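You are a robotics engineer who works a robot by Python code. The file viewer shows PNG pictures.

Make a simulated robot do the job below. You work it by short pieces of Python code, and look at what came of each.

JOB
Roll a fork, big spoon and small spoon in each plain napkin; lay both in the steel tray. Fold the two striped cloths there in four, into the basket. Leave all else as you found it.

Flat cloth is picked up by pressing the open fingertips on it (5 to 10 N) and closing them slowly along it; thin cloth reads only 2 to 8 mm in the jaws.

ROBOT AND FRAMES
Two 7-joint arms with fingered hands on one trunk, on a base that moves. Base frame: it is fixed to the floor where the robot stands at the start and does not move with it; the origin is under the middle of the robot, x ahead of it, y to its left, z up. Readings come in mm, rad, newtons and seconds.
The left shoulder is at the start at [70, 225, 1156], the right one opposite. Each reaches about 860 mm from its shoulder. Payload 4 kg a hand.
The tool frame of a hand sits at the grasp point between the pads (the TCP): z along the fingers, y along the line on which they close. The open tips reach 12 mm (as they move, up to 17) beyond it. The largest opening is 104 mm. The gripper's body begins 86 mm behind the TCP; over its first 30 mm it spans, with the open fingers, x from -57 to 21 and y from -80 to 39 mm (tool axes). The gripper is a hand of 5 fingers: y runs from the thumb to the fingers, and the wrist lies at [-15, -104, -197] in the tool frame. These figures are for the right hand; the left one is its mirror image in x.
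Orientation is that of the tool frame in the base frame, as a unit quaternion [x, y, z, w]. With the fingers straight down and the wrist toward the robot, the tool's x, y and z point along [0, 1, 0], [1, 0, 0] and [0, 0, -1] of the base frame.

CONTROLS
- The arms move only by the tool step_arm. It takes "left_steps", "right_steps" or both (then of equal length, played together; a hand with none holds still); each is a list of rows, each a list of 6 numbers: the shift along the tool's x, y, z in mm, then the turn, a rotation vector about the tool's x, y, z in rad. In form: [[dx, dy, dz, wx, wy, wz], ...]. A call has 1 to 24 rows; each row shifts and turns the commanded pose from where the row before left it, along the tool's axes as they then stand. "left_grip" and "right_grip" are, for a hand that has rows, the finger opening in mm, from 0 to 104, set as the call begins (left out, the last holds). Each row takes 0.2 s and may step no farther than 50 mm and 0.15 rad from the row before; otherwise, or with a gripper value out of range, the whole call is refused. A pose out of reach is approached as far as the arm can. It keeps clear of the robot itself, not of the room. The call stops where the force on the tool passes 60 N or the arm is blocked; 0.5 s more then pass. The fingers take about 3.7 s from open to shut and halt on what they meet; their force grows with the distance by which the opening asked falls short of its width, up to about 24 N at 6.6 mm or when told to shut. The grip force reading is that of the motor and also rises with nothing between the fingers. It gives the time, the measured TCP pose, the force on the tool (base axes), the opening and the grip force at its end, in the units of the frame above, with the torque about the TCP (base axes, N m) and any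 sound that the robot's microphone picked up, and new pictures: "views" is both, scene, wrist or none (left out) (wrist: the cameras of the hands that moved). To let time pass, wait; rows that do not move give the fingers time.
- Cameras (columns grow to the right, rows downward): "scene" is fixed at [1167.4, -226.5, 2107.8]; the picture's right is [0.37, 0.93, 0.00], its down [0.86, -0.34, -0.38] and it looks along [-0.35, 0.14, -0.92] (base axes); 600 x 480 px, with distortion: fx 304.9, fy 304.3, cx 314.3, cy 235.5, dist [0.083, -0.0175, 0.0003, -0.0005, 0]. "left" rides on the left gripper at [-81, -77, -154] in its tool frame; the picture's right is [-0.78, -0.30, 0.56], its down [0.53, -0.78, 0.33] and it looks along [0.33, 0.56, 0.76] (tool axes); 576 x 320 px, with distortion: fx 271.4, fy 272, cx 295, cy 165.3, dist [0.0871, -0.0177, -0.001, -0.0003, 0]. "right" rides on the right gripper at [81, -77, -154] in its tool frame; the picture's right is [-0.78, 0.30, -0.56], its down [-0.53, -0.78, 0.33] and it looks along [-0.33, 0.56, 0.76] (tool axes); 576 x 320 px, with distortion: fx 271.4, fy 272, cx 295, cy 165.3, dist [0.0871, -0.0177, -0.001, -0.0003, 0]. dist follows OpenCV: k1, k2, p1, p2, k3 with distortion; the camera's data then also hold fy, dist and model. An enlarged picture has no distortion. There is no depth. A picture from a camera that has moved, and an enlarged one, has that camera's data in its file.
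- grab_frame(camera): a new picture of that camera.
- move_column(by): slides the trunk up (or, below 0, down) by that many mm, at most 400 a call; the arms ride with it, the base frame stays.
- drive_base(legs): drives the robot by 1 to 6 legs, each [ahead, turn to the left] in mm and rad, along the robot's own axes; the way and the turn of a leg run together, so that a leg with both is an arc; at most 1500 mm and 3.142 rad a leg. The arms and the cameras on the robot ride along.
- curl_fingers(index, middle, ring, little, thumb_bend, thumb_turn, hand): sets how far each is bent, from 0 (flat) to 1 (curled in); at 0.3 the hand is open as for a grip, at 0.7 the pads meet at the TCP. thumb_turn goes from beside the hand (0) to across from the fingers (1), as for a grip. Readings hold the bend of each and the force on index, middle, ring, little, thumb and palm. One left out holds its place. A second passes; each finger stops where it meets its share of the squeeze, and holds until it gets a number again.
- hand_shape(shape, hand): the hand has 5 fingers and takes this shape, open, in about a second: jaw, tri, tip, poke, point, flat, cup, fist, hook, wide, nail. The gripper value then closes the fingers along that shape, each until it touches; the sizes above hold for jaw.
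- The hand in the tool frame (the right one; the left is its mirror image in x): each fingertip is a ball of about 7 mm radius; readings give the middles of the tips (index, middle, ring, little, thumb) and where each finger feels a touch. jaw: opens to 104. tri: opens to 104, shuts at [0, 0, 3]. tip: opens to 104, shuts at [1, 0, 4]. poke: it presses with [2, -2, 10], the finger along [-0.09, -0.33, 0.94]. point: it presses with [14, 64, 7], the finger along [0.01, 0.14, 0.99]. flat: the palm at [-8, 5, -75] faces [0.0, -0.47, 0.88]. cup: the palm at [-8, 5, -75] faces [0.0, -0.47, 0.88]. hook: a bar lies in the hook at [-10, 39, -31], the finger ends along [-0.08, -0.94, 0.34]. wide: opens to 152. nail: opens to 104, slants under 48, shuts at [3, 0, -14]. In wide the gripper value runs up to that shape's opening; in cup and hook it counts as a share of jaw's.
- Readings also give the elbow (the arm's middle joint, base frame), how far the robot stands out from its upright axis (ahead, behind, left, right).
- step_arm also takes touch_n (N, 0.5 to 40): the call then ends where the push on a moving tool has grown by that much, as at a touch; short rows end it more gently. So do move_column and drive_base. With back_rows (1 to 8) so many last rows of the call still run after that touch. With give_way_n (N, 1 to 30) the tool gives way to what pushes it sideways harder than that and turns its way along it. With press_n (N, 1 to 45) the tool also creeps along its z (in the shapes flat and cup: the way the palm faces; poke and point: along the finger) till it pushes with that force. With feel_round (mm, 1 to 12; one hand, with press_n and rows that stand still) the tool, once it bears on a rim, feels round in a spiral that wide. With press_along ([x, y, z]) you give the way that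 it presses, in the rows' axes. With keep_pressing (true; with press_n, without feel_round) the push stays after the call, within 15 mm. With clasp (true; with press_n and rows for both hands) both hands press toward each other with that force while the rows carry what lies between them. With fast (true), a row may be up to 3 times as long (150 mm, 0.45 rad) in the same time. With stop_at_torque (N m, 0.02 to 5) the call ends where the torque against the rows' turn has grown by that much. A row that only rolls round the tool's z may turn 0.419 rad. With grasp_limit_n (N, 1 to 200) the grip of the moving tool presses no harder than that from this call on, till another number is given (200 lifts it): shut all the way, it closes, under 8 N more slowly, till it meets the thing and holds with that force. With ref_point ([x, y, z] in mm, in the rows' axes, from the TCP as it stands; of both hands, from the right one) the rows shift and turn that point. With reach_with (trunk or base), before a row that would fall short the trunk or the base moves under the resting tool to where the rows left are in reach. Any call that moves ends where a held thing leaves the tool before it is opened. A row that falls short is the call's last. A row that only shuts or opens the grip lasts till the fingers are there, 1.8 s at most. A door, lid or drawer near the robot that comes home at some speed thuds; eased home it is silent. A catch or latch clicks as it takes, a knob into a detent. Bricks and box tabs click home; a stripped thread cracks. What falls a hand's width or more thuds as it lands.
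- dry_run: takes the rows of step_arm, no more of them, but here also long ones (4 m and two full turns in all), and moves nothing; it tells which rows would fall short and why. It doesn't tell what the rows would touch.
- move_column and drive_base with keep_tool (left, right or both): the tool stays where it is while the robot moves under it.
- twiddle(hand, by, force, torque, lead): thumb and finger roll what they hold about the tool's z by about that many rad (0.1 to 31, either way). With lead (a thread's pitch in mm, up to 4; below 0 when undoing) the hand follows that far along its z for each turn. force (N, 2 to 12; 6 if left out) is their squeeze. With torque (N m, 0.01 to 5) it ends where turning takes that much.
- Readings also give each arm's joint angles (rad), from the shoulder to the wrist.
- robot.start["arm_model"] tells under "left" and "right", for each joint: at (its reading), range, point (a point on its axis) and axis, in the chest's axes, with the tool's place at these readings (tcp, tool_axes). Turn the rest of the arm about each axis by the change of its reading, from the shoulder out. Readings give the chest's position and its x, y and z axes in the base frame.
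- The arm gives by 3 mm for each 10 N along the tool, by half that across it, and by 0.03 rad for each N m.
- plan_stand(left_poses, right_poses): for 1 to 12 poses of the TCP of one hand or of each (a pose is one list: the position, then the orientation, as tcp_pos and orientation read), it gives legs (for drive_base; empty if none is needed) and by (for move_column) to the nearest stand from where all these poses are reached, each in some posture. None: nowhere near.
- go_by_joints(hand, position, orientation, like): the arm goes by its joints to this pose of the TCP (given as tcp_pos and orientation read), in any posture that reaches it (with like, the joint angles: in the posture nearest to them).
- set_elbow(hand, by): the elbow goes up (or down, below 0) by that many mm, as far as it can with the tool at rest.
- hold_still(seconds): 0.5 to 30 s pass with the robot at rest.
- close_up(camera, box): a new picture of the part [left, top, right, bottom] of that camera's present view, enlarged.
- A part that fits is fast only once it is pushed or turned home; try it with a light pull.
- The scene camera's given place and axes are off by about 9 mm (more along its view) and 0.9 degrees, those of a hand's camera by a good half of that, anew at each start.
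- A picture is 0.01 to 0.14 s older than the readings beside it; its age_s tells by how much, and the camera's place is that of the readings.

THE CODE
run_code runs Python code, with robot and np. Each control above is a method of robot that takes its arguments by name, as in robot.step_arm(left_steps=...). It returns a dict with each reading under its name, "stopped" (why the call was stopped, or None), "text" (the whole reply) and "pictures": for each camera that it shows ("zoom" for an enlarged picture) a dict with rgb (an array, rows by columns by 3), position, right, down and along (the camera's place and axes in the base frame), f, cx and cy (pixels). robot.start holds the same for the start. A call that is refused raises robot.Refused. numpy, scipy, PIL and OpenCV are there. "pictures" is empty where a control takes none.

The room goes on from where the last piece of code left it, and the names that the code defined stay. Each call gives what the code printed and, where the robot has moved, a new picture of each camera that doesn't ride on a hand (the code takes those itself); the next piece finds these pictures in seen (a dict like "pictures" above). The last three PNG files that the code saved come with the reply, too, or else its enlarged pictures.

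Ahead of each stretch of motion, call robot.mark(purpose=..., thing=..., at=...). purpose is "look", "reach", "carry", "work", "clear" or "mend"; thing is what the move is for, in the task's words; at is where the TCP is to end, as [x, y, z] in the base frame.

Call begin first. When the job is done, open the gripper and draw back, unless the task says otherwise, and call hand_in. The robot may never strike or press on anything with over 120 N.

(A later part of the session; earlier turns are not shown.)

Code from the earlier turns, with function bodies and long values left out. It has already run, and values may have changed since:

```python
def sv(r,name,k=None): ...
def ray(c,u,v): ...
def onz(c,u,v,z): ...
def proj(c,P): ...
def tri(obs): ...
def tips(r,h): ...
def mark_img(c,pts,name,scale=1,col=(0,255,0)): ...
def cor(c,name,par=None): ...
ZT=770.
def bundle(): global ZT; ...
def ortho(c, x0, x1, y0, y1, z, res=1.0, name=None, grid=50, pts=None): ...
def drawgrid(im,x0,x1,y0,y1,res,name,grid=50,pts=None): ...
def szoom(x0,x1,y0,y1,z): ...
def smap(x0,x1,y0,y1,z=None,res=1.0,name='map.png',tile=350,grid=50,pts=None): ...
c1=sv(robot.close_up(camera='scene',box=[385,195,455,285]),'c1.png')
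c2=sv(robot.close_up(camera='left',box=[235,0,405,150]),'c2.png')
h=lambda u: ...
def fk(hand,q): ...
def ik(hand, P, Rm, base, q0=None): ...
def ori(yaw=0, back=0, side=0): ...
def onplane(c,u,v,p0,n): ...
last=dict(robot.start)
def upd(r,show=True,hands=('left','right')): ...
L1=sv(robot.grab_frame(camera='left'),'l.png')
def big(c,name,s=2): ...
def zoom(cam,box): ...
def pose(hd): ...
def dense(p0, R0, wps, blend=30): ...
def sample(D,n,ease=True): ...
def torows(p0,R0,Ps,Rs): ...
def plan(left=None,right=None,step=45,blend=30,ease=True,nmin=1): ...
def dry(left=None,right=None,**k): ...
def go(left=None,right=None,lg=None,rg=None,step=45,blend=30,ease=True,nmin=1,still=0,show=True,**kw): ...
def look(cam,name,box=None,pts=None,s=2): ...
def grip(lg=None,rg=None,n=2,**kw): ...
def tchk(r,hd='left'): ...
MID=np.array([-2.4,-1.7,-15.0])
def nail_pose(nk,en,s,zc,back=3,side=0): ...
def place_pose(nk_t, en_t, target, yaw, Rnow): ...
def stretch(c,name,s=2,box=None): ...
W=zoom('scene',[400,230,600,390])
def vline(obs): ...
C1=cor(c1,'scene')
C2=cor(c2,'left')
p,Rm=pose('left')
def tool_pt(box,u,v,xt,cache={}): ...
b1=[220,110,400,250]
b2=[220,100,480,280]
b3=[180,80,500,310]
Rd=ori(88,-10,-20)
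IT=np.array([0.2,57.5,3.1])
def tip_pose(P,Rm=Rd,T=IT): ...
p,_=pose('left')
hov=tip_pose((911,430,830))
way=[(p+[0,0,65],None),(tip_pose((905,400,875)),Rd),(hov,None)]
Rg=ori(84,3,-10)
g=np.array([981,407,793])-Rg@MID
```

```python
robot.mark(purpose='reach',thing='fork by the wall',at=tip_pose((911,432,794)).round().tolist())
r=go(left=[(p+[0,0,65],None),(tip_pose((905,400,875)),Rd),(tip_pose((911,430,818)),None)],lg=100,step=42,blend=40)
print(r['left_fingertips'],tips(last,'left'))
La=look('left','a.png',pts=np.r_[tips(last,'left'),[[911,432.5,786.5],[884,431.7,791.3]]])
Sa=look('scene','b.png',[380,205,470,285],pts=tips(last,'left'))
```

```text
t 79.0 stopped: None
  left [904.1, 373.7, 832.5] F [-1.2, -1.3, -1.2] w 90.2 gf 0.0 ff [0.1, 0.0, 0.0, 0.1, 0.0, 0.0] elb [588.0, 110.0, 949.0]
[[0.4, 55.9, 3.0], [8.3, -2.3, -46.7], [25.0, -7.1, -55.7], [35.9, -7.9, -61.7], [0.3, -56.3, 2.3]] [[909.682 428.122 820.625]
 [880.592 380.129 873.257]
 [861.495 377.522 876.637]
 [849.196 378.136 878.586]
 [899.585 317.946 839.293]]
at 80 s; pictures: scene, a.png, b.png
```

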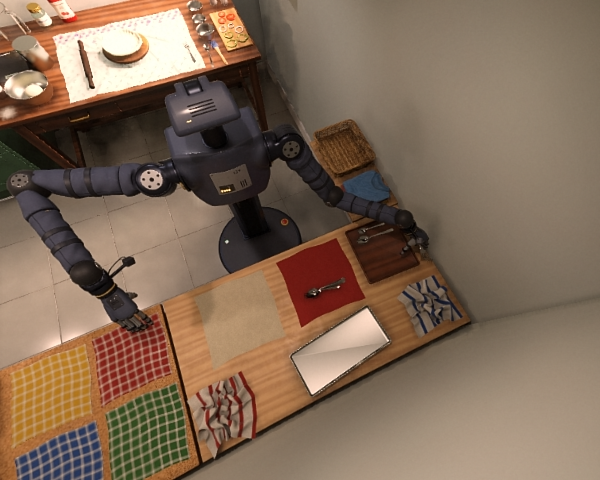

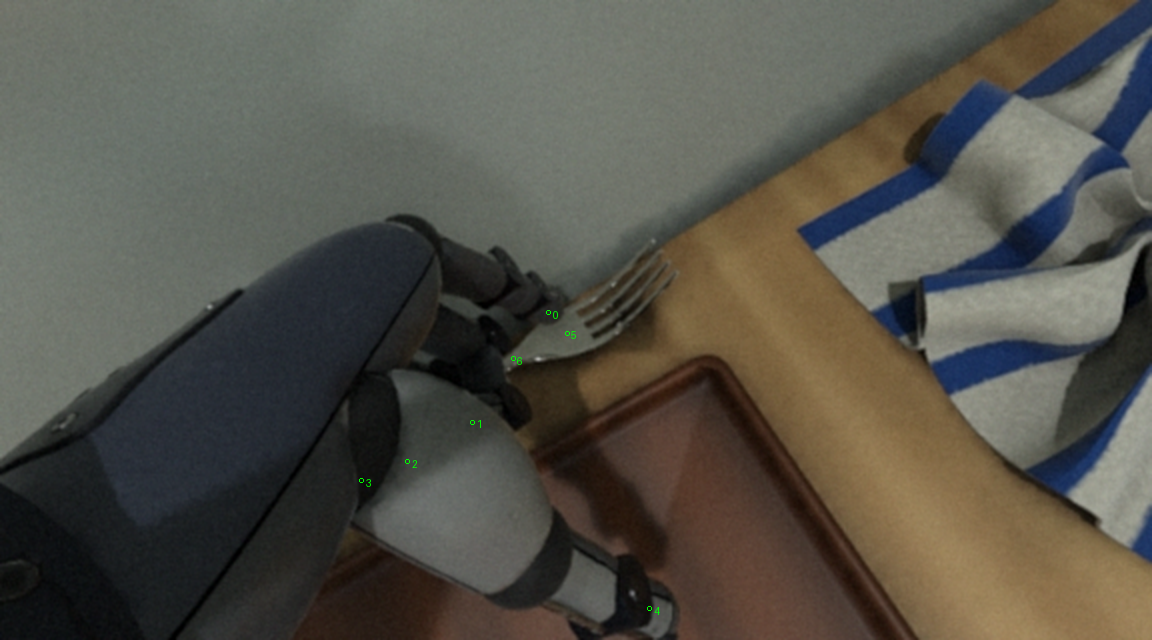

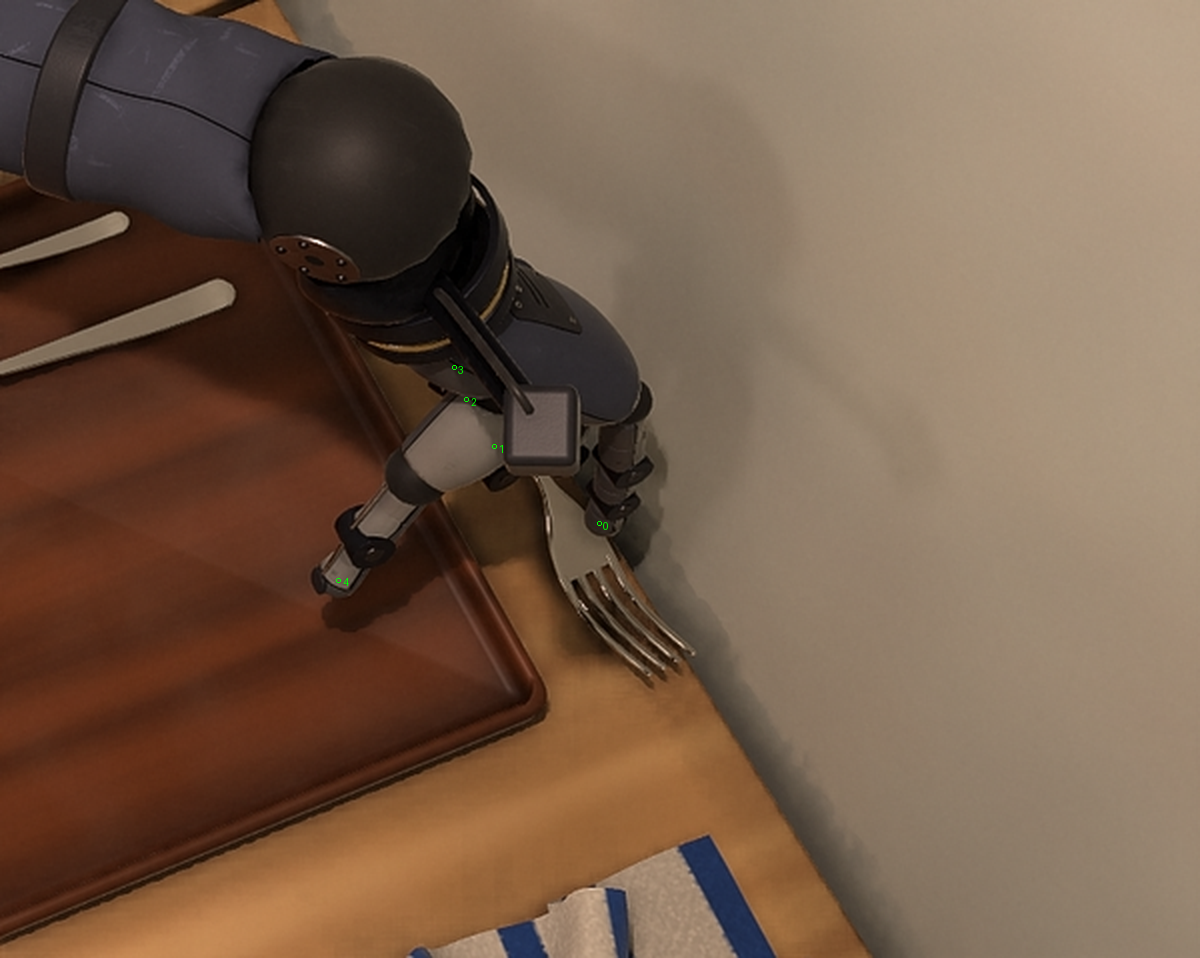

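```python
IT=np.array(last['left_fingertips'][0])
r=go(left=[(tip_pose((912,432,803),T=IT),Rd),(tip_pose((912,432,790.5),T=IT),Rd)],step=6,blend=5,touch_n=5)
print(tips(last,'left')[0],r['left_fingertips'][0],r.get('left_touch'))
La=look('left','a.png',[200,90,420,230],pts=tips(last,'left'))
```

```text
t 84.0 stopped: None
  left [906.5, 378.3, 804.2] F [-0.9, -3.2, 0.8] w 90.2 gf 0.0 ff [1.6, 0.1, 0.0, 0.0, 0.1, 0.1] elb [587.0, 110.0, 948.0]
[913.686 433.191 793.048] [-0.9, 56.4, 2.7] [[4.1, 62.5, 6.7], None, None, None, None]
at 85 s; pictures: scene, a.png
```

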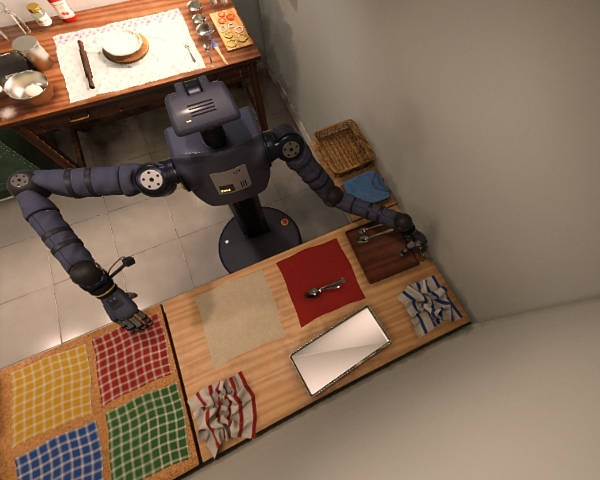

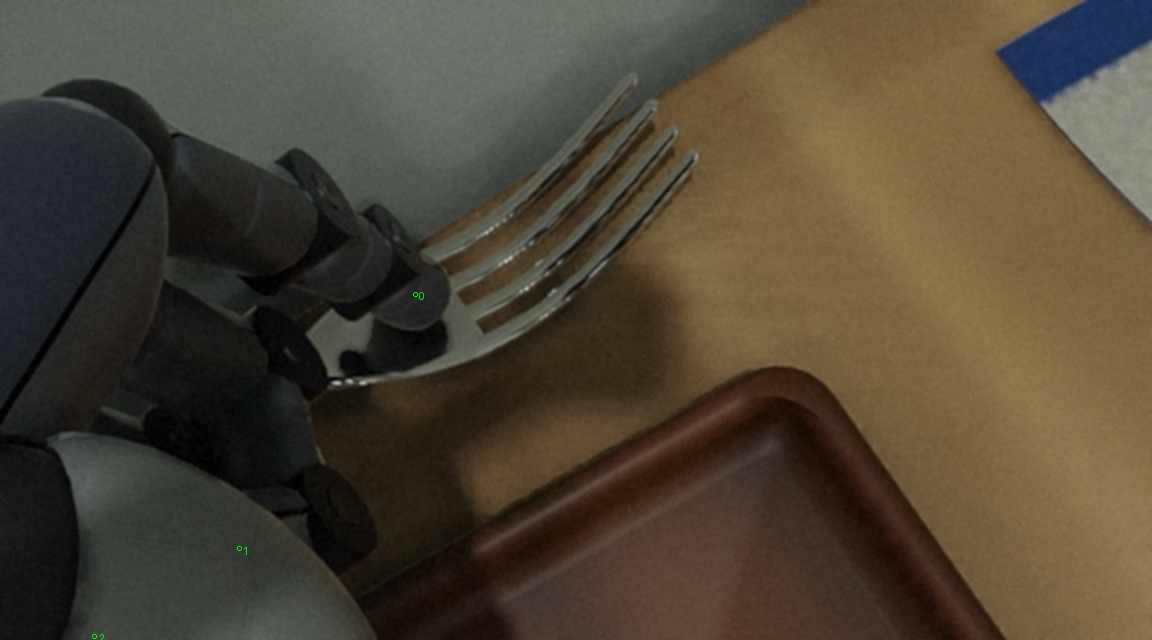

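```python
def rel(hd,ds,**kw):
    Rm=pose(hd)[1]
    return upd(robot.step_arm(**{hd+'_steps':[[float(x) for x in np.r_[Rm.T@np.array(d,float),0,0,0]] for d in ds]},**kw),True,[hd])
robot.mark(purpose='work',thing='fork by the wall',at=[1010,350,803])
r=rel('left',[(0,0,-2),(2,-1.5,0),(5,-3,0),(7,-3,0),(7,-2.5,0),(5,-1,0)])
print(tips(last,'left')[0],r['left_fingertips'][0],r.get('left_touch'))
La=look('left','a.png',[200,90,420,230],pts=tips(last,'left'))
Sa=look('scene','b.png',[380,215,460,285])
```

```text
t 86.7 stopped: None
  left [931.9, 367.0, 800.9] F [-2.0, -1.8, -1.9] w 89.8 gf 0.0 ff [0.3, 0.0, 0.1, 0.0, 0.0, 0.0] elb [605.0, 105.0, 955.0]
[938.862 417.505 789.553] [-0.8, 52.1, 3.6] None
at 87 s; pictures: scene, a.png, b.png
```

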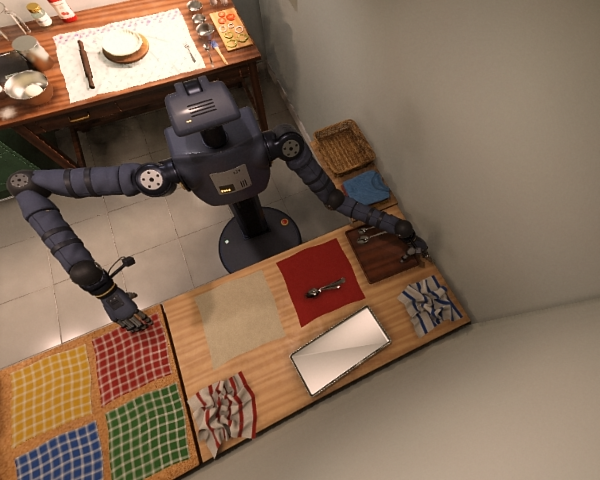

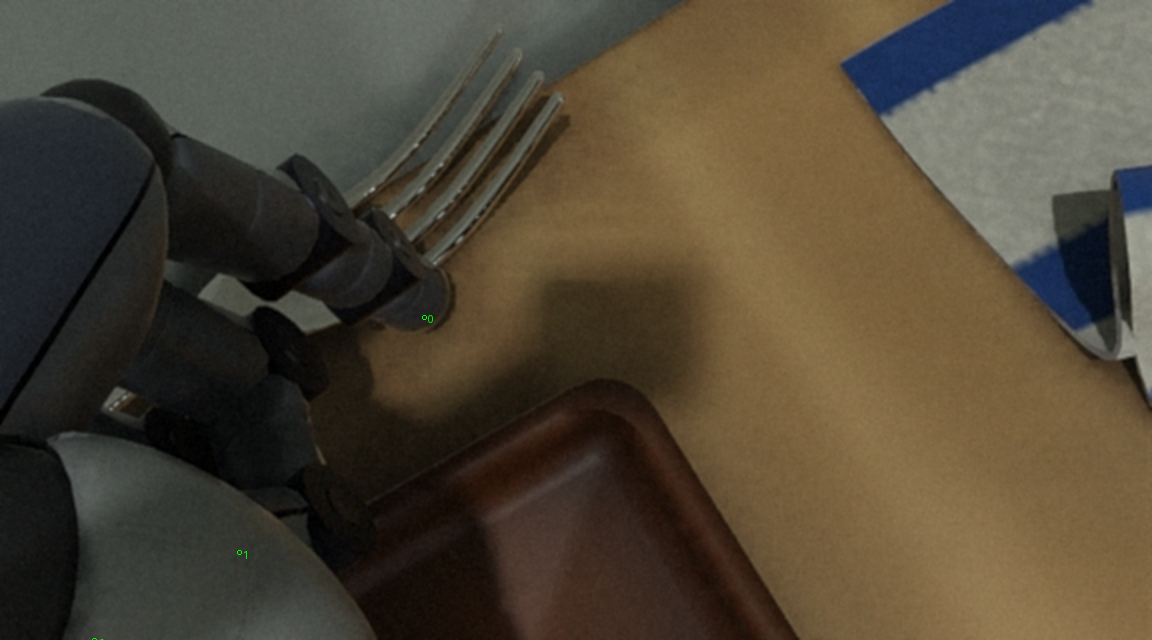

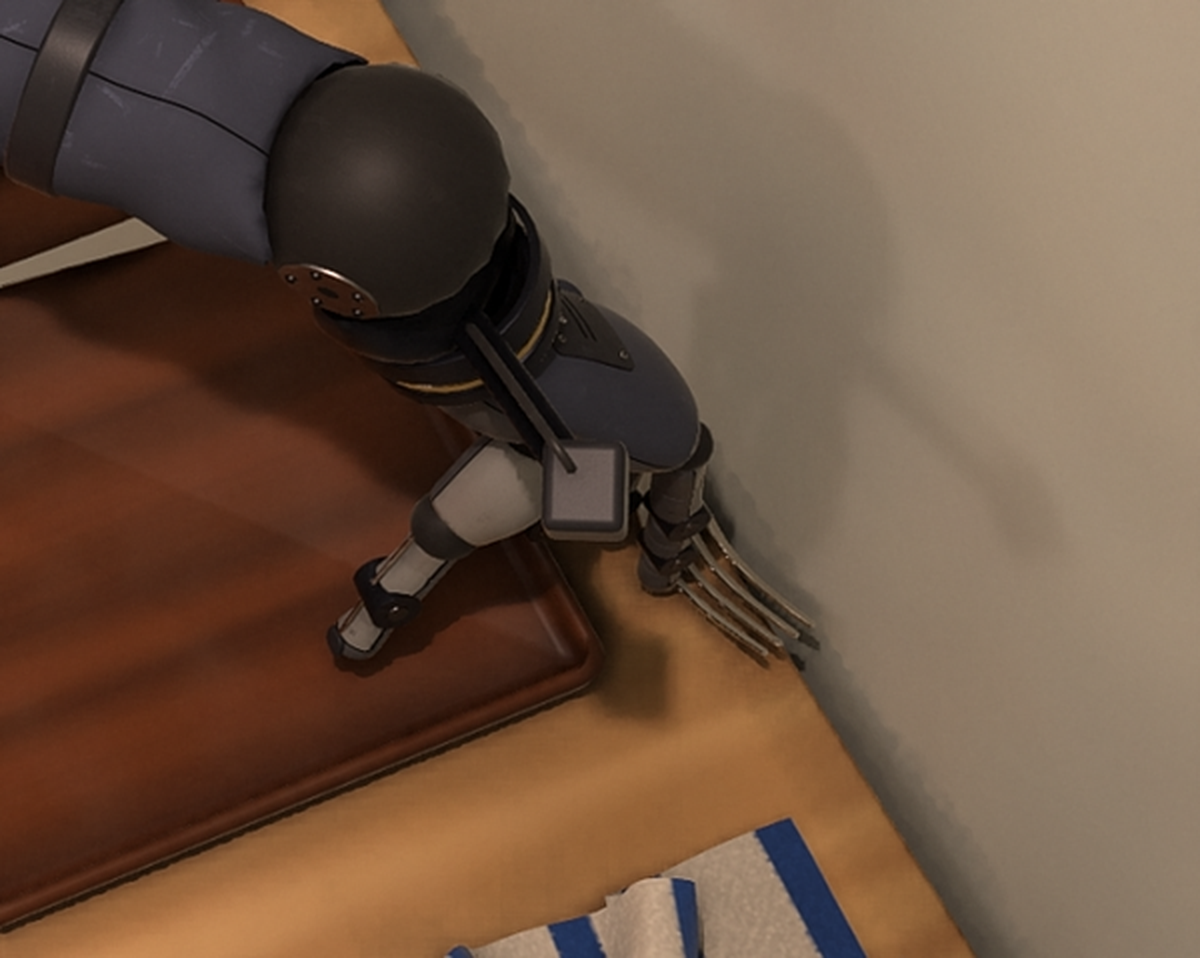

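```python
robot.mark(purpose='mend',thing='fork by the wall',at=[905,372,800])
Rp=ori(88,0,-12);PT=np.array([-14,63,0.])
r=go(left=[(pose('left')[0]+[0,-4,25],None),(np.array([920,430,835])-Rp@PT,Rp)],step=25,blend=10)
r=upd(robot.hand_shape(shape='point',hand='left'),True,['left']);print(r['left_fingertips']);print(tips(last,'left'))
La=look('left','a.png',[200,80,440,240],pts=tips(last,'left'))
Sa=look('scene','b.png',[380,215,460,285])
```

```text
t 88.2 stopped: None
  left [904.0, 367.4, 832.7] F [-0.7, -2.0, -0.7] w 95.3 gf 0.1 ff [0.1, 0.0, 0.0, 0.1, 0.0, 0.0] elb [594.0, 99.0, 946.0]
t 89.8 stopped: None
  left [904.3, 367.4, 832.9] F [0.4, -1.5, -1.0] w 0.0 gf 0.0 ff [0.0, 0.0, 0.0, 0.1, 0.0, 0.1] elb [594.0, 100.0, 946.0]
[[-14.7, 63.4, 1.3], [10.1, -7.8, -51.1], [25.4, -11.0, -57.4], [38.8, -11.0, -59.9], [-18.9, 32.7, -27.4]]
[[920.872 430.329 834.522]
 [883.52  360.365 880.783]
 [867.152 357.671 883.755]
 [853.531 358.085 883.4  ]
 [918.05  399.783 863.552]]
at 90 s; pictures: scene, a.png, b.png
```

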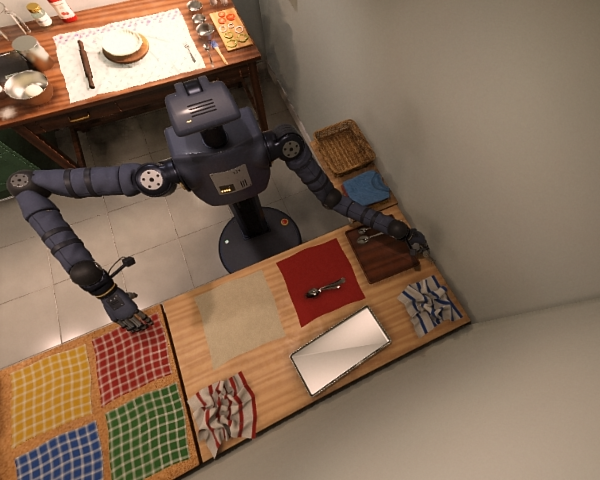

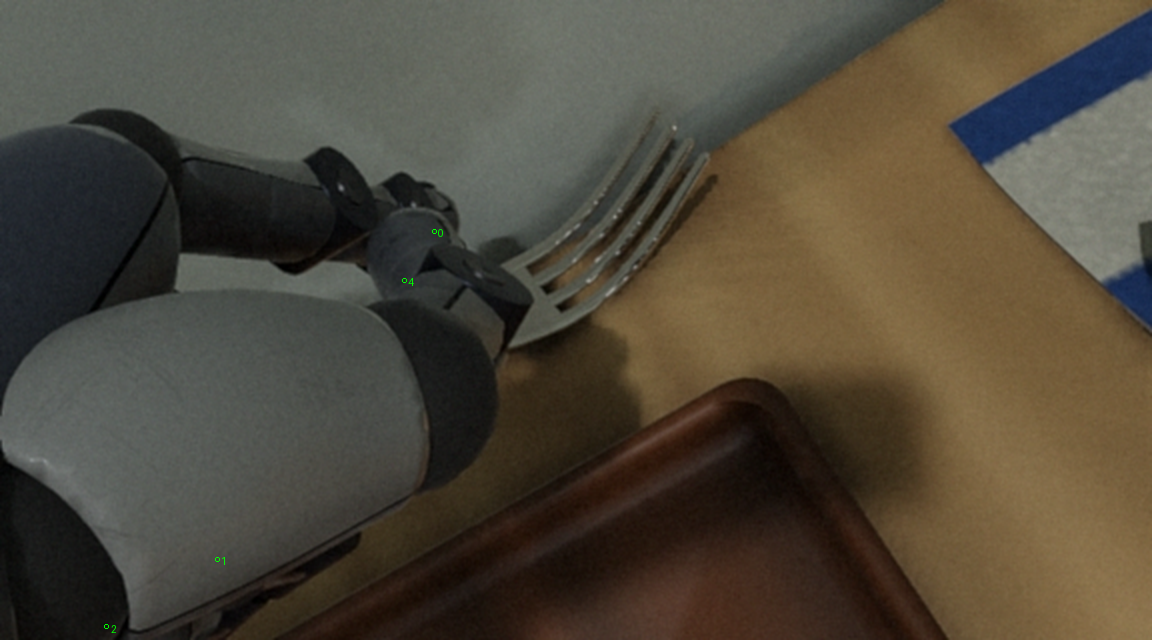

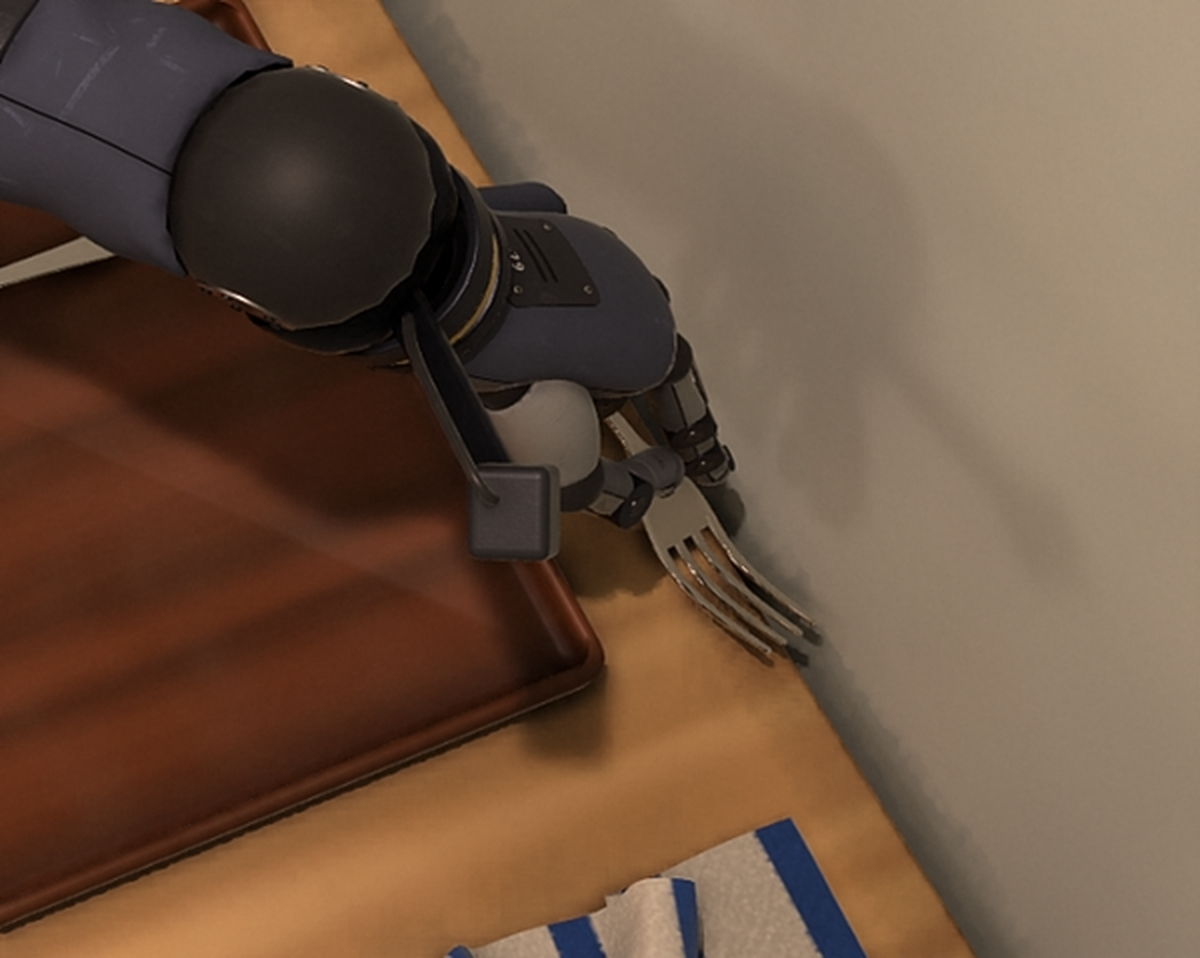

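```python
cl,cs=cor(La,'left'),cor(Sa,'scene')
print('tineL',tri([(cl,h(657),h(116)),(cs,h(816),h(628))]))
print('tineR',tri([(cl,h(708),h(155)),(cs,h(770),h(654))]))
print('root mid',tri([(cl,h(543),h(291)),(cs,h(688),h(540))]))
print('neck',onz(cs,h(618),h(422),791),'edges',onz(cs,h(661),h(556),785),onz(cs,h(714),h(518),785))
print('counter edge',onz(cs,h(805),h(672),ZT),onz(cs,h(965),h(945),ZT),onz(cl,h(740),h(135),ZT))
```

```text
tineL (array([974.061, 459.62 , 795.751]), [0.3494703721009351, 0.34947037210081106])
tineR (array([977.691, 437.306, 802.533]), [0.5393446608748841, 0.5393446608752025])
root mid (array([929.997, 441.437, 782.108]), [0.4503896093863972, 0.45038960938640465])
neck [885.789 435.219 791.   ] edges [931.934 429.004 785.   ] [926.252 452.231 785.   ]
counter edge [983.884 456.426 781.306] [1083.107  459.967  781.306] [989.941 453.067 781.306]
at 90 s; pictures: none, as the robot has not moved
```

```python
PT=np.array([-14.7,63.4,1.3])
def pp(x,y,z): return (np.array([x,y,z],float)-Rp@PT,Rp)
r=go(left=[pp(887,449,812),pp(887,449,789.5)],step=12,blend=8,touch_n=6)
print(tips(last,'left')[0],r.get('left_touch'))
La=look('left','a.png',[200,80,440,240],pts=tips(last,'left'))
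Sa=look('scene','b.png',[380,215,460,285])
```

```text
t 93.0 stopped: None
  left [870.1, 386.0, 786.8] F [-0.7, -0.6, -0.2] w 0.0 gf 0.1 ff [0.1, 0.0, 0.1, 0.0, 0.0, 0.1] elb [562.0, 103.0, 934.0]
[885.538 443.55  787.026] None
at 93 s; pictures: scene, a.png, b.png
```

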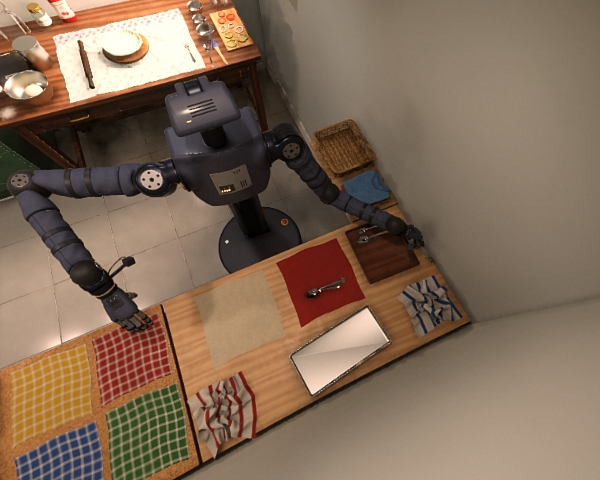

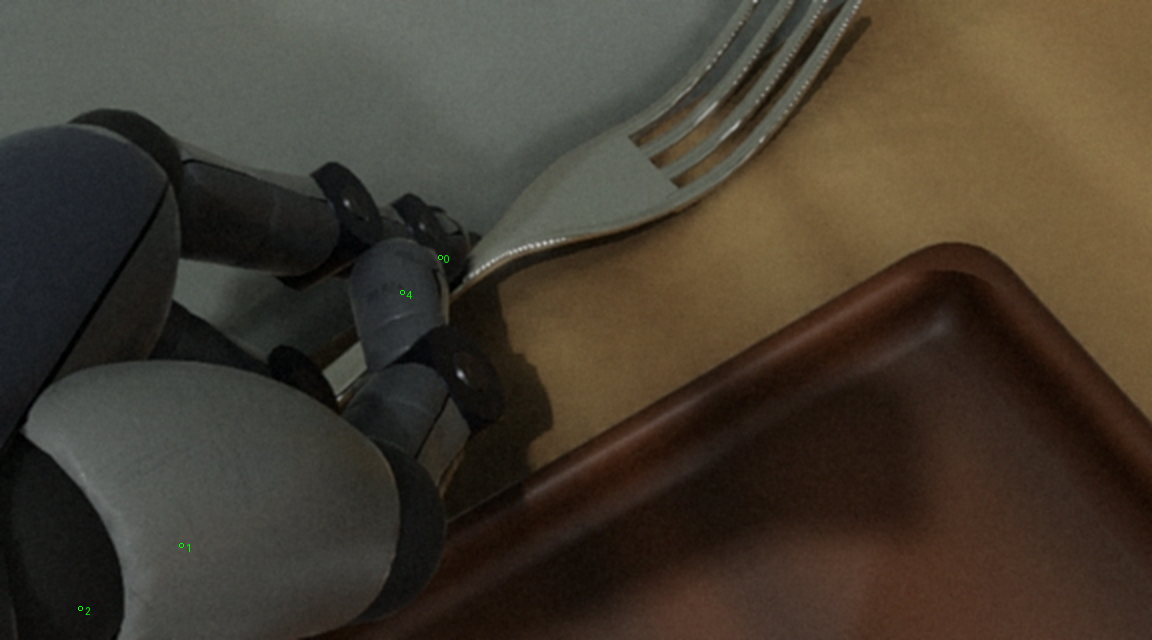

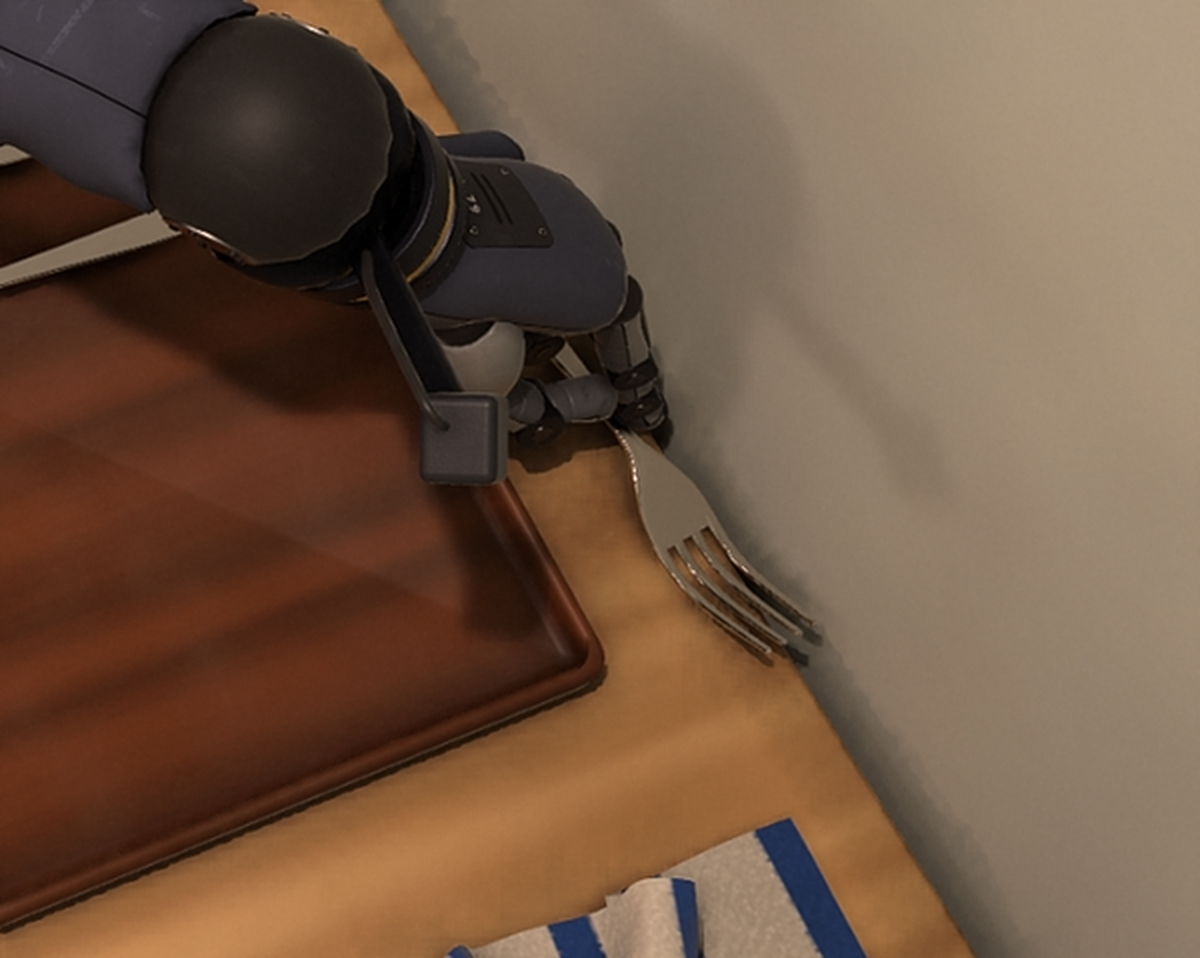

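```python
print(last['left_fingertips'][0])
robot.mark(purpose='work',thing='fork by the wall',at=[874,366,789])
r=rel('left',[(1,0,2.5),(1,-3,0),(1,-5,0),(1,-5,0),(0.5,-4,0),(0,-2,0)])
print(tips(last,'left')[0],r['left_fingertips'][0],r.get('left_touch'))
La=look('left','a.png',[200,60,480,240],pts=tips(last,'left'))
Sa=look('scene','b.png',[380,215,460,285])
```

```text
[-13.0, 58.1, 2.4]
t 94.5 stopped: None
  left [874.5, 366.9, 789.1] F [0.0, -2.6, -0.6] w 0.0 gf 0.0 ff [0.1, 0.0, 0.0, 0.1, 0.1, 0.0] elb [562.0, 92.0, 929.0]
[889.968 425.925 790.021] [-13.0, 59.6, 1.7] None
at 95 s; pictures: scene, a.png, b.png
```

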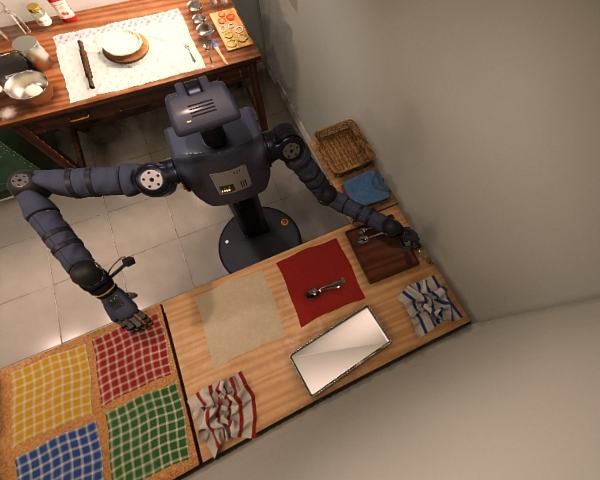

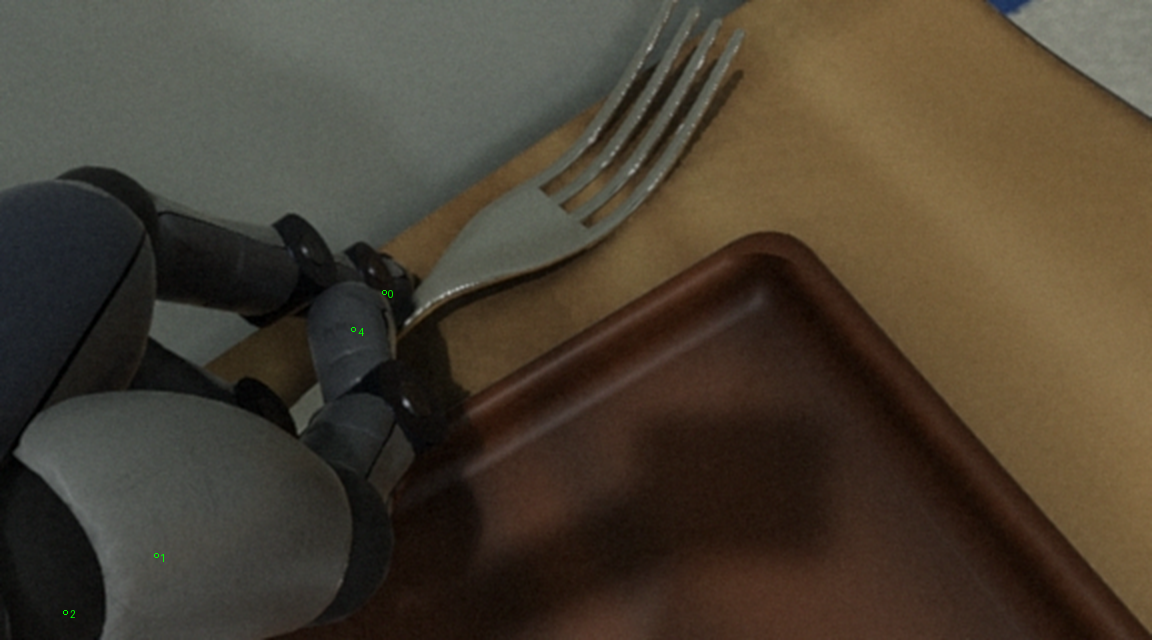

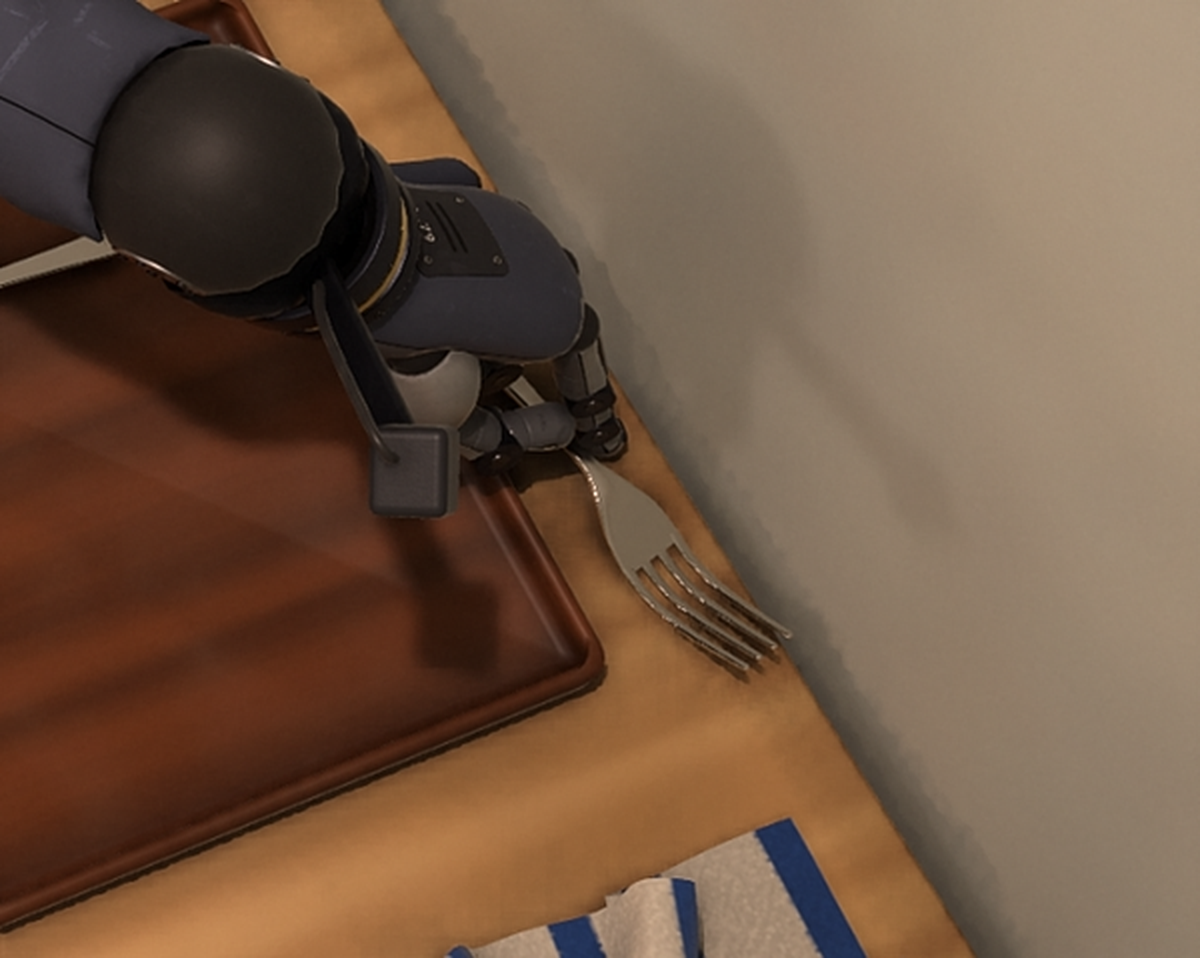

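```python
cl,cs=cor(La,'left'),cor(Sa,'scene')
root,e=tri([(cl,h(562),h(207)),(cs,h(656),h(558))]);print('root',root,e)
nk,e=tri([(cl,h(410),h(322)),(cs,h(586),h(462))]);print('neck',nk,e)
d=root-nk;d[2]=0;d/=np.linalg.norm(d);print(np.degrees(np.arctan2(d[1],d[0])))
tg=root-7*d;PT=np.array([-13,59.3,1.9])
t0=tips(last,'left')[0]
r=go(left=[pp(t0[0],t0[1]+2,808),pp(tg[0],tg[1],808),pp(tg[0],tg[1],797)],step=12,blend=6,show=False)
r=go(left=[pp(tg[0],tg[1],788.5)],step=3,ease=False,touch_n=6)
print(tg,tips(last,'left')[0],r['left_fingertips'][0],r.get('left_touch'))
La=look('left','a.png',[200,60,480,240],pts=tips(last,'left'))
```

```text
root [932.558 426.801 784.08 ] [0.9553738829849392, 0.9553738829847789]
neck [890.864 425.914 775.667] [0.750896270594318, 0.7508962705943443]
1.2178855049062054
t 97.7 stopped: None
  left [910.6, 367.7, 787.7] F [-0.7, -2.5, -0.3] w 95.9 gf 0.0 ff [0.6, 0.0, 0.0, 0.0, 0.1, 0.0] elb [593.0, 95.0, 943.0]
[925.56  426.652 784.08 ] [926.444 430.556 792.343] [-14.2, 63.4, -1.5] [[-10.8, 62.6, 5.2], None, None, None, None]
at 98 s; pictures: scene, a.png
```

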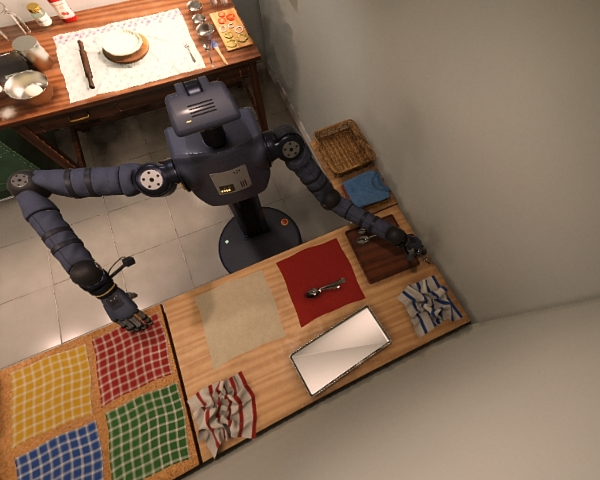

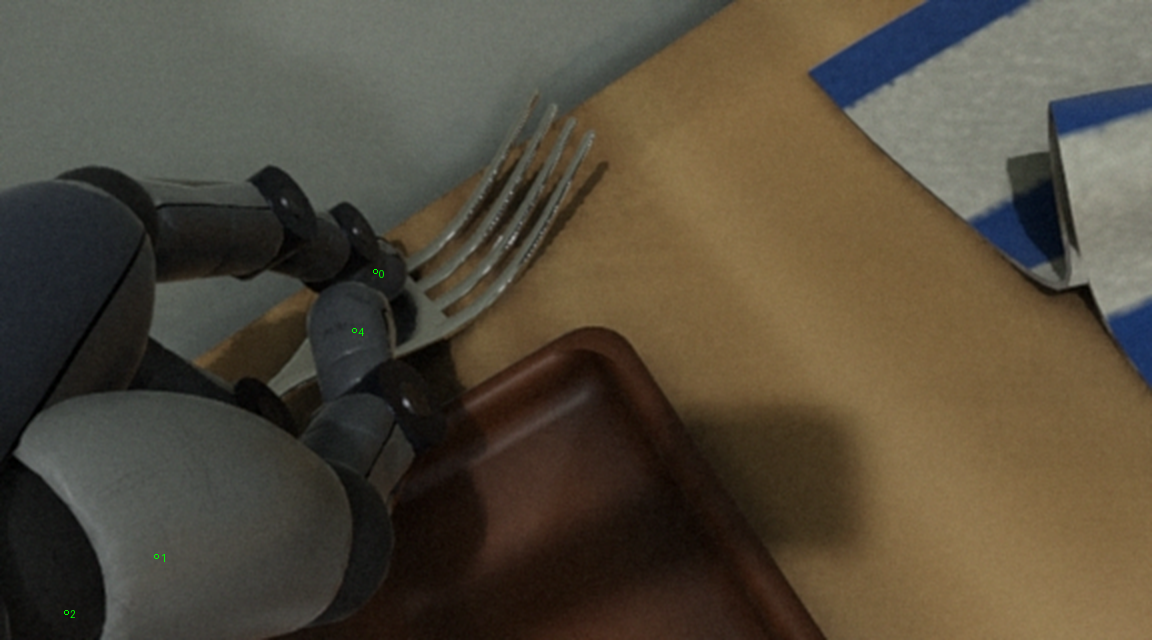

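```python
r=rel('left',[(0,-1.5,-2),(1,-2.5,-1),(4,-3,0),(5,-2,0),(4,-1,0)])
print(tips(last,'left')[0],r['left_fingertips'][0],r.get('left_touch'))
La=look('left','a.png',[200,60,480,240],pts=tips(last,'left'))
Sa=look('scene','b.png',[380,215,460,285])
```

```text
t 99.1 stopped: None
  left [924.0, 358.0, 786.2] F [-1.7, -1.2, 1.4] w 0.0 gf 0.0 ff [2.6, 0.0, 0.0, 0.0, 0.0, 0.0] elb [603.0, 90.0, 945.0]
[939.395 420.227 788.94 ] [-13.6, 62.7, 0.7] [[-12.0, 65.6, 4.8], None, None, None, None]
at 99 s; pictures: scene, a.png, b.png
```

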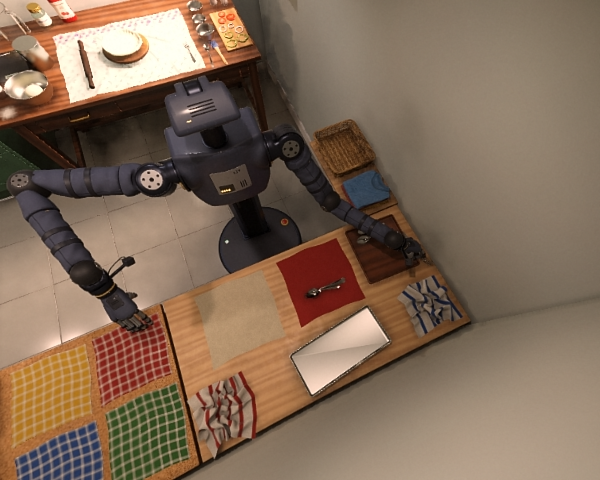

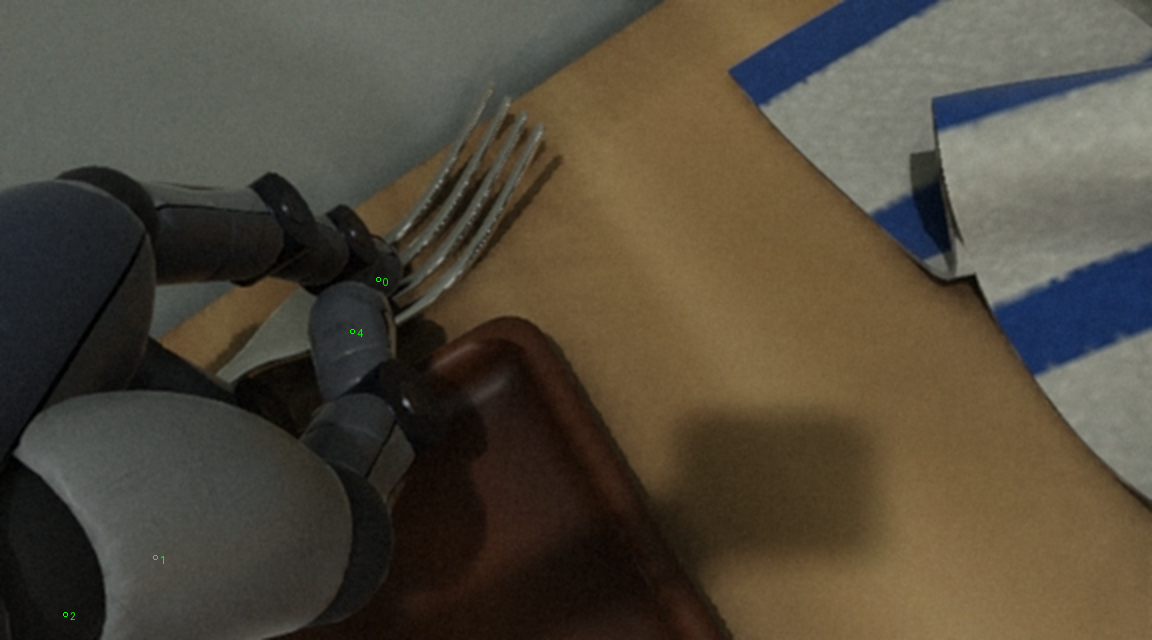

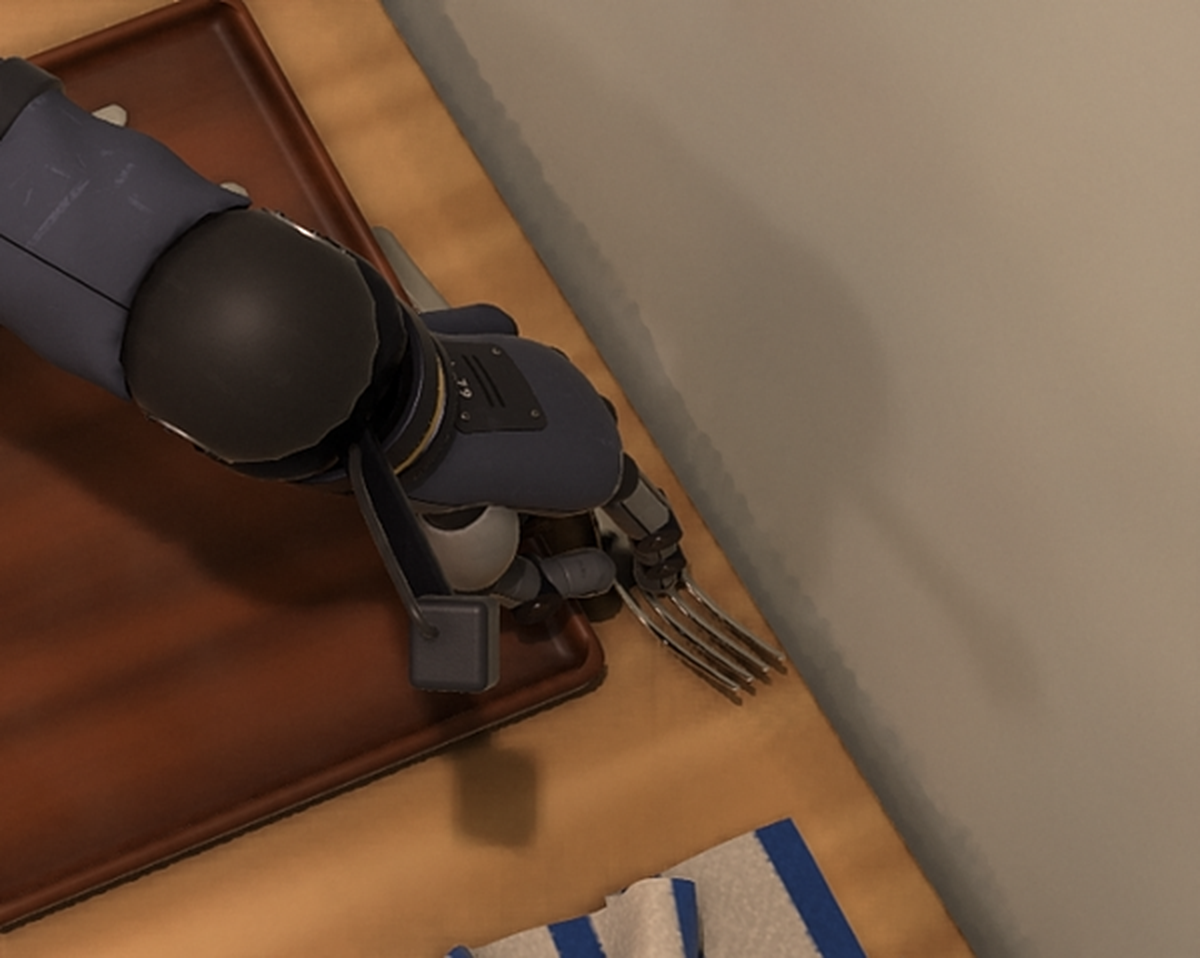

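```python
r=rel('left',[(3,-0.5,0),(7,-1,0),(8,-1.5,0),(8,-1.5,0),(4,-0.5,0)])
print(tips(last,'left')[0],r['left_fingertips'][0],r.get('left_touch'))
La=look('left','a.png',[200,60,480,240],pts=tips(last,'left'))
Sa=look('scene','b.png',[385,225,465,295])
```

```text
t 100.4 stopped: None
  left [953.8, 352.5, 786.4] F [-1.7, -1.9, 0.9] w 0.0 gf 0.0 ff [2.6, 0.0, 0.0, 0.0, 0.0, 0.0] elb [629.1, 89.0, 960.0]
[969.717 413.503 789.862] [-14.3, 61.5, 0.1] [[-11.8, 65.0, 5.6], None, None, None, None]
at 100 s; pictures: scene, a.png, b.png
```

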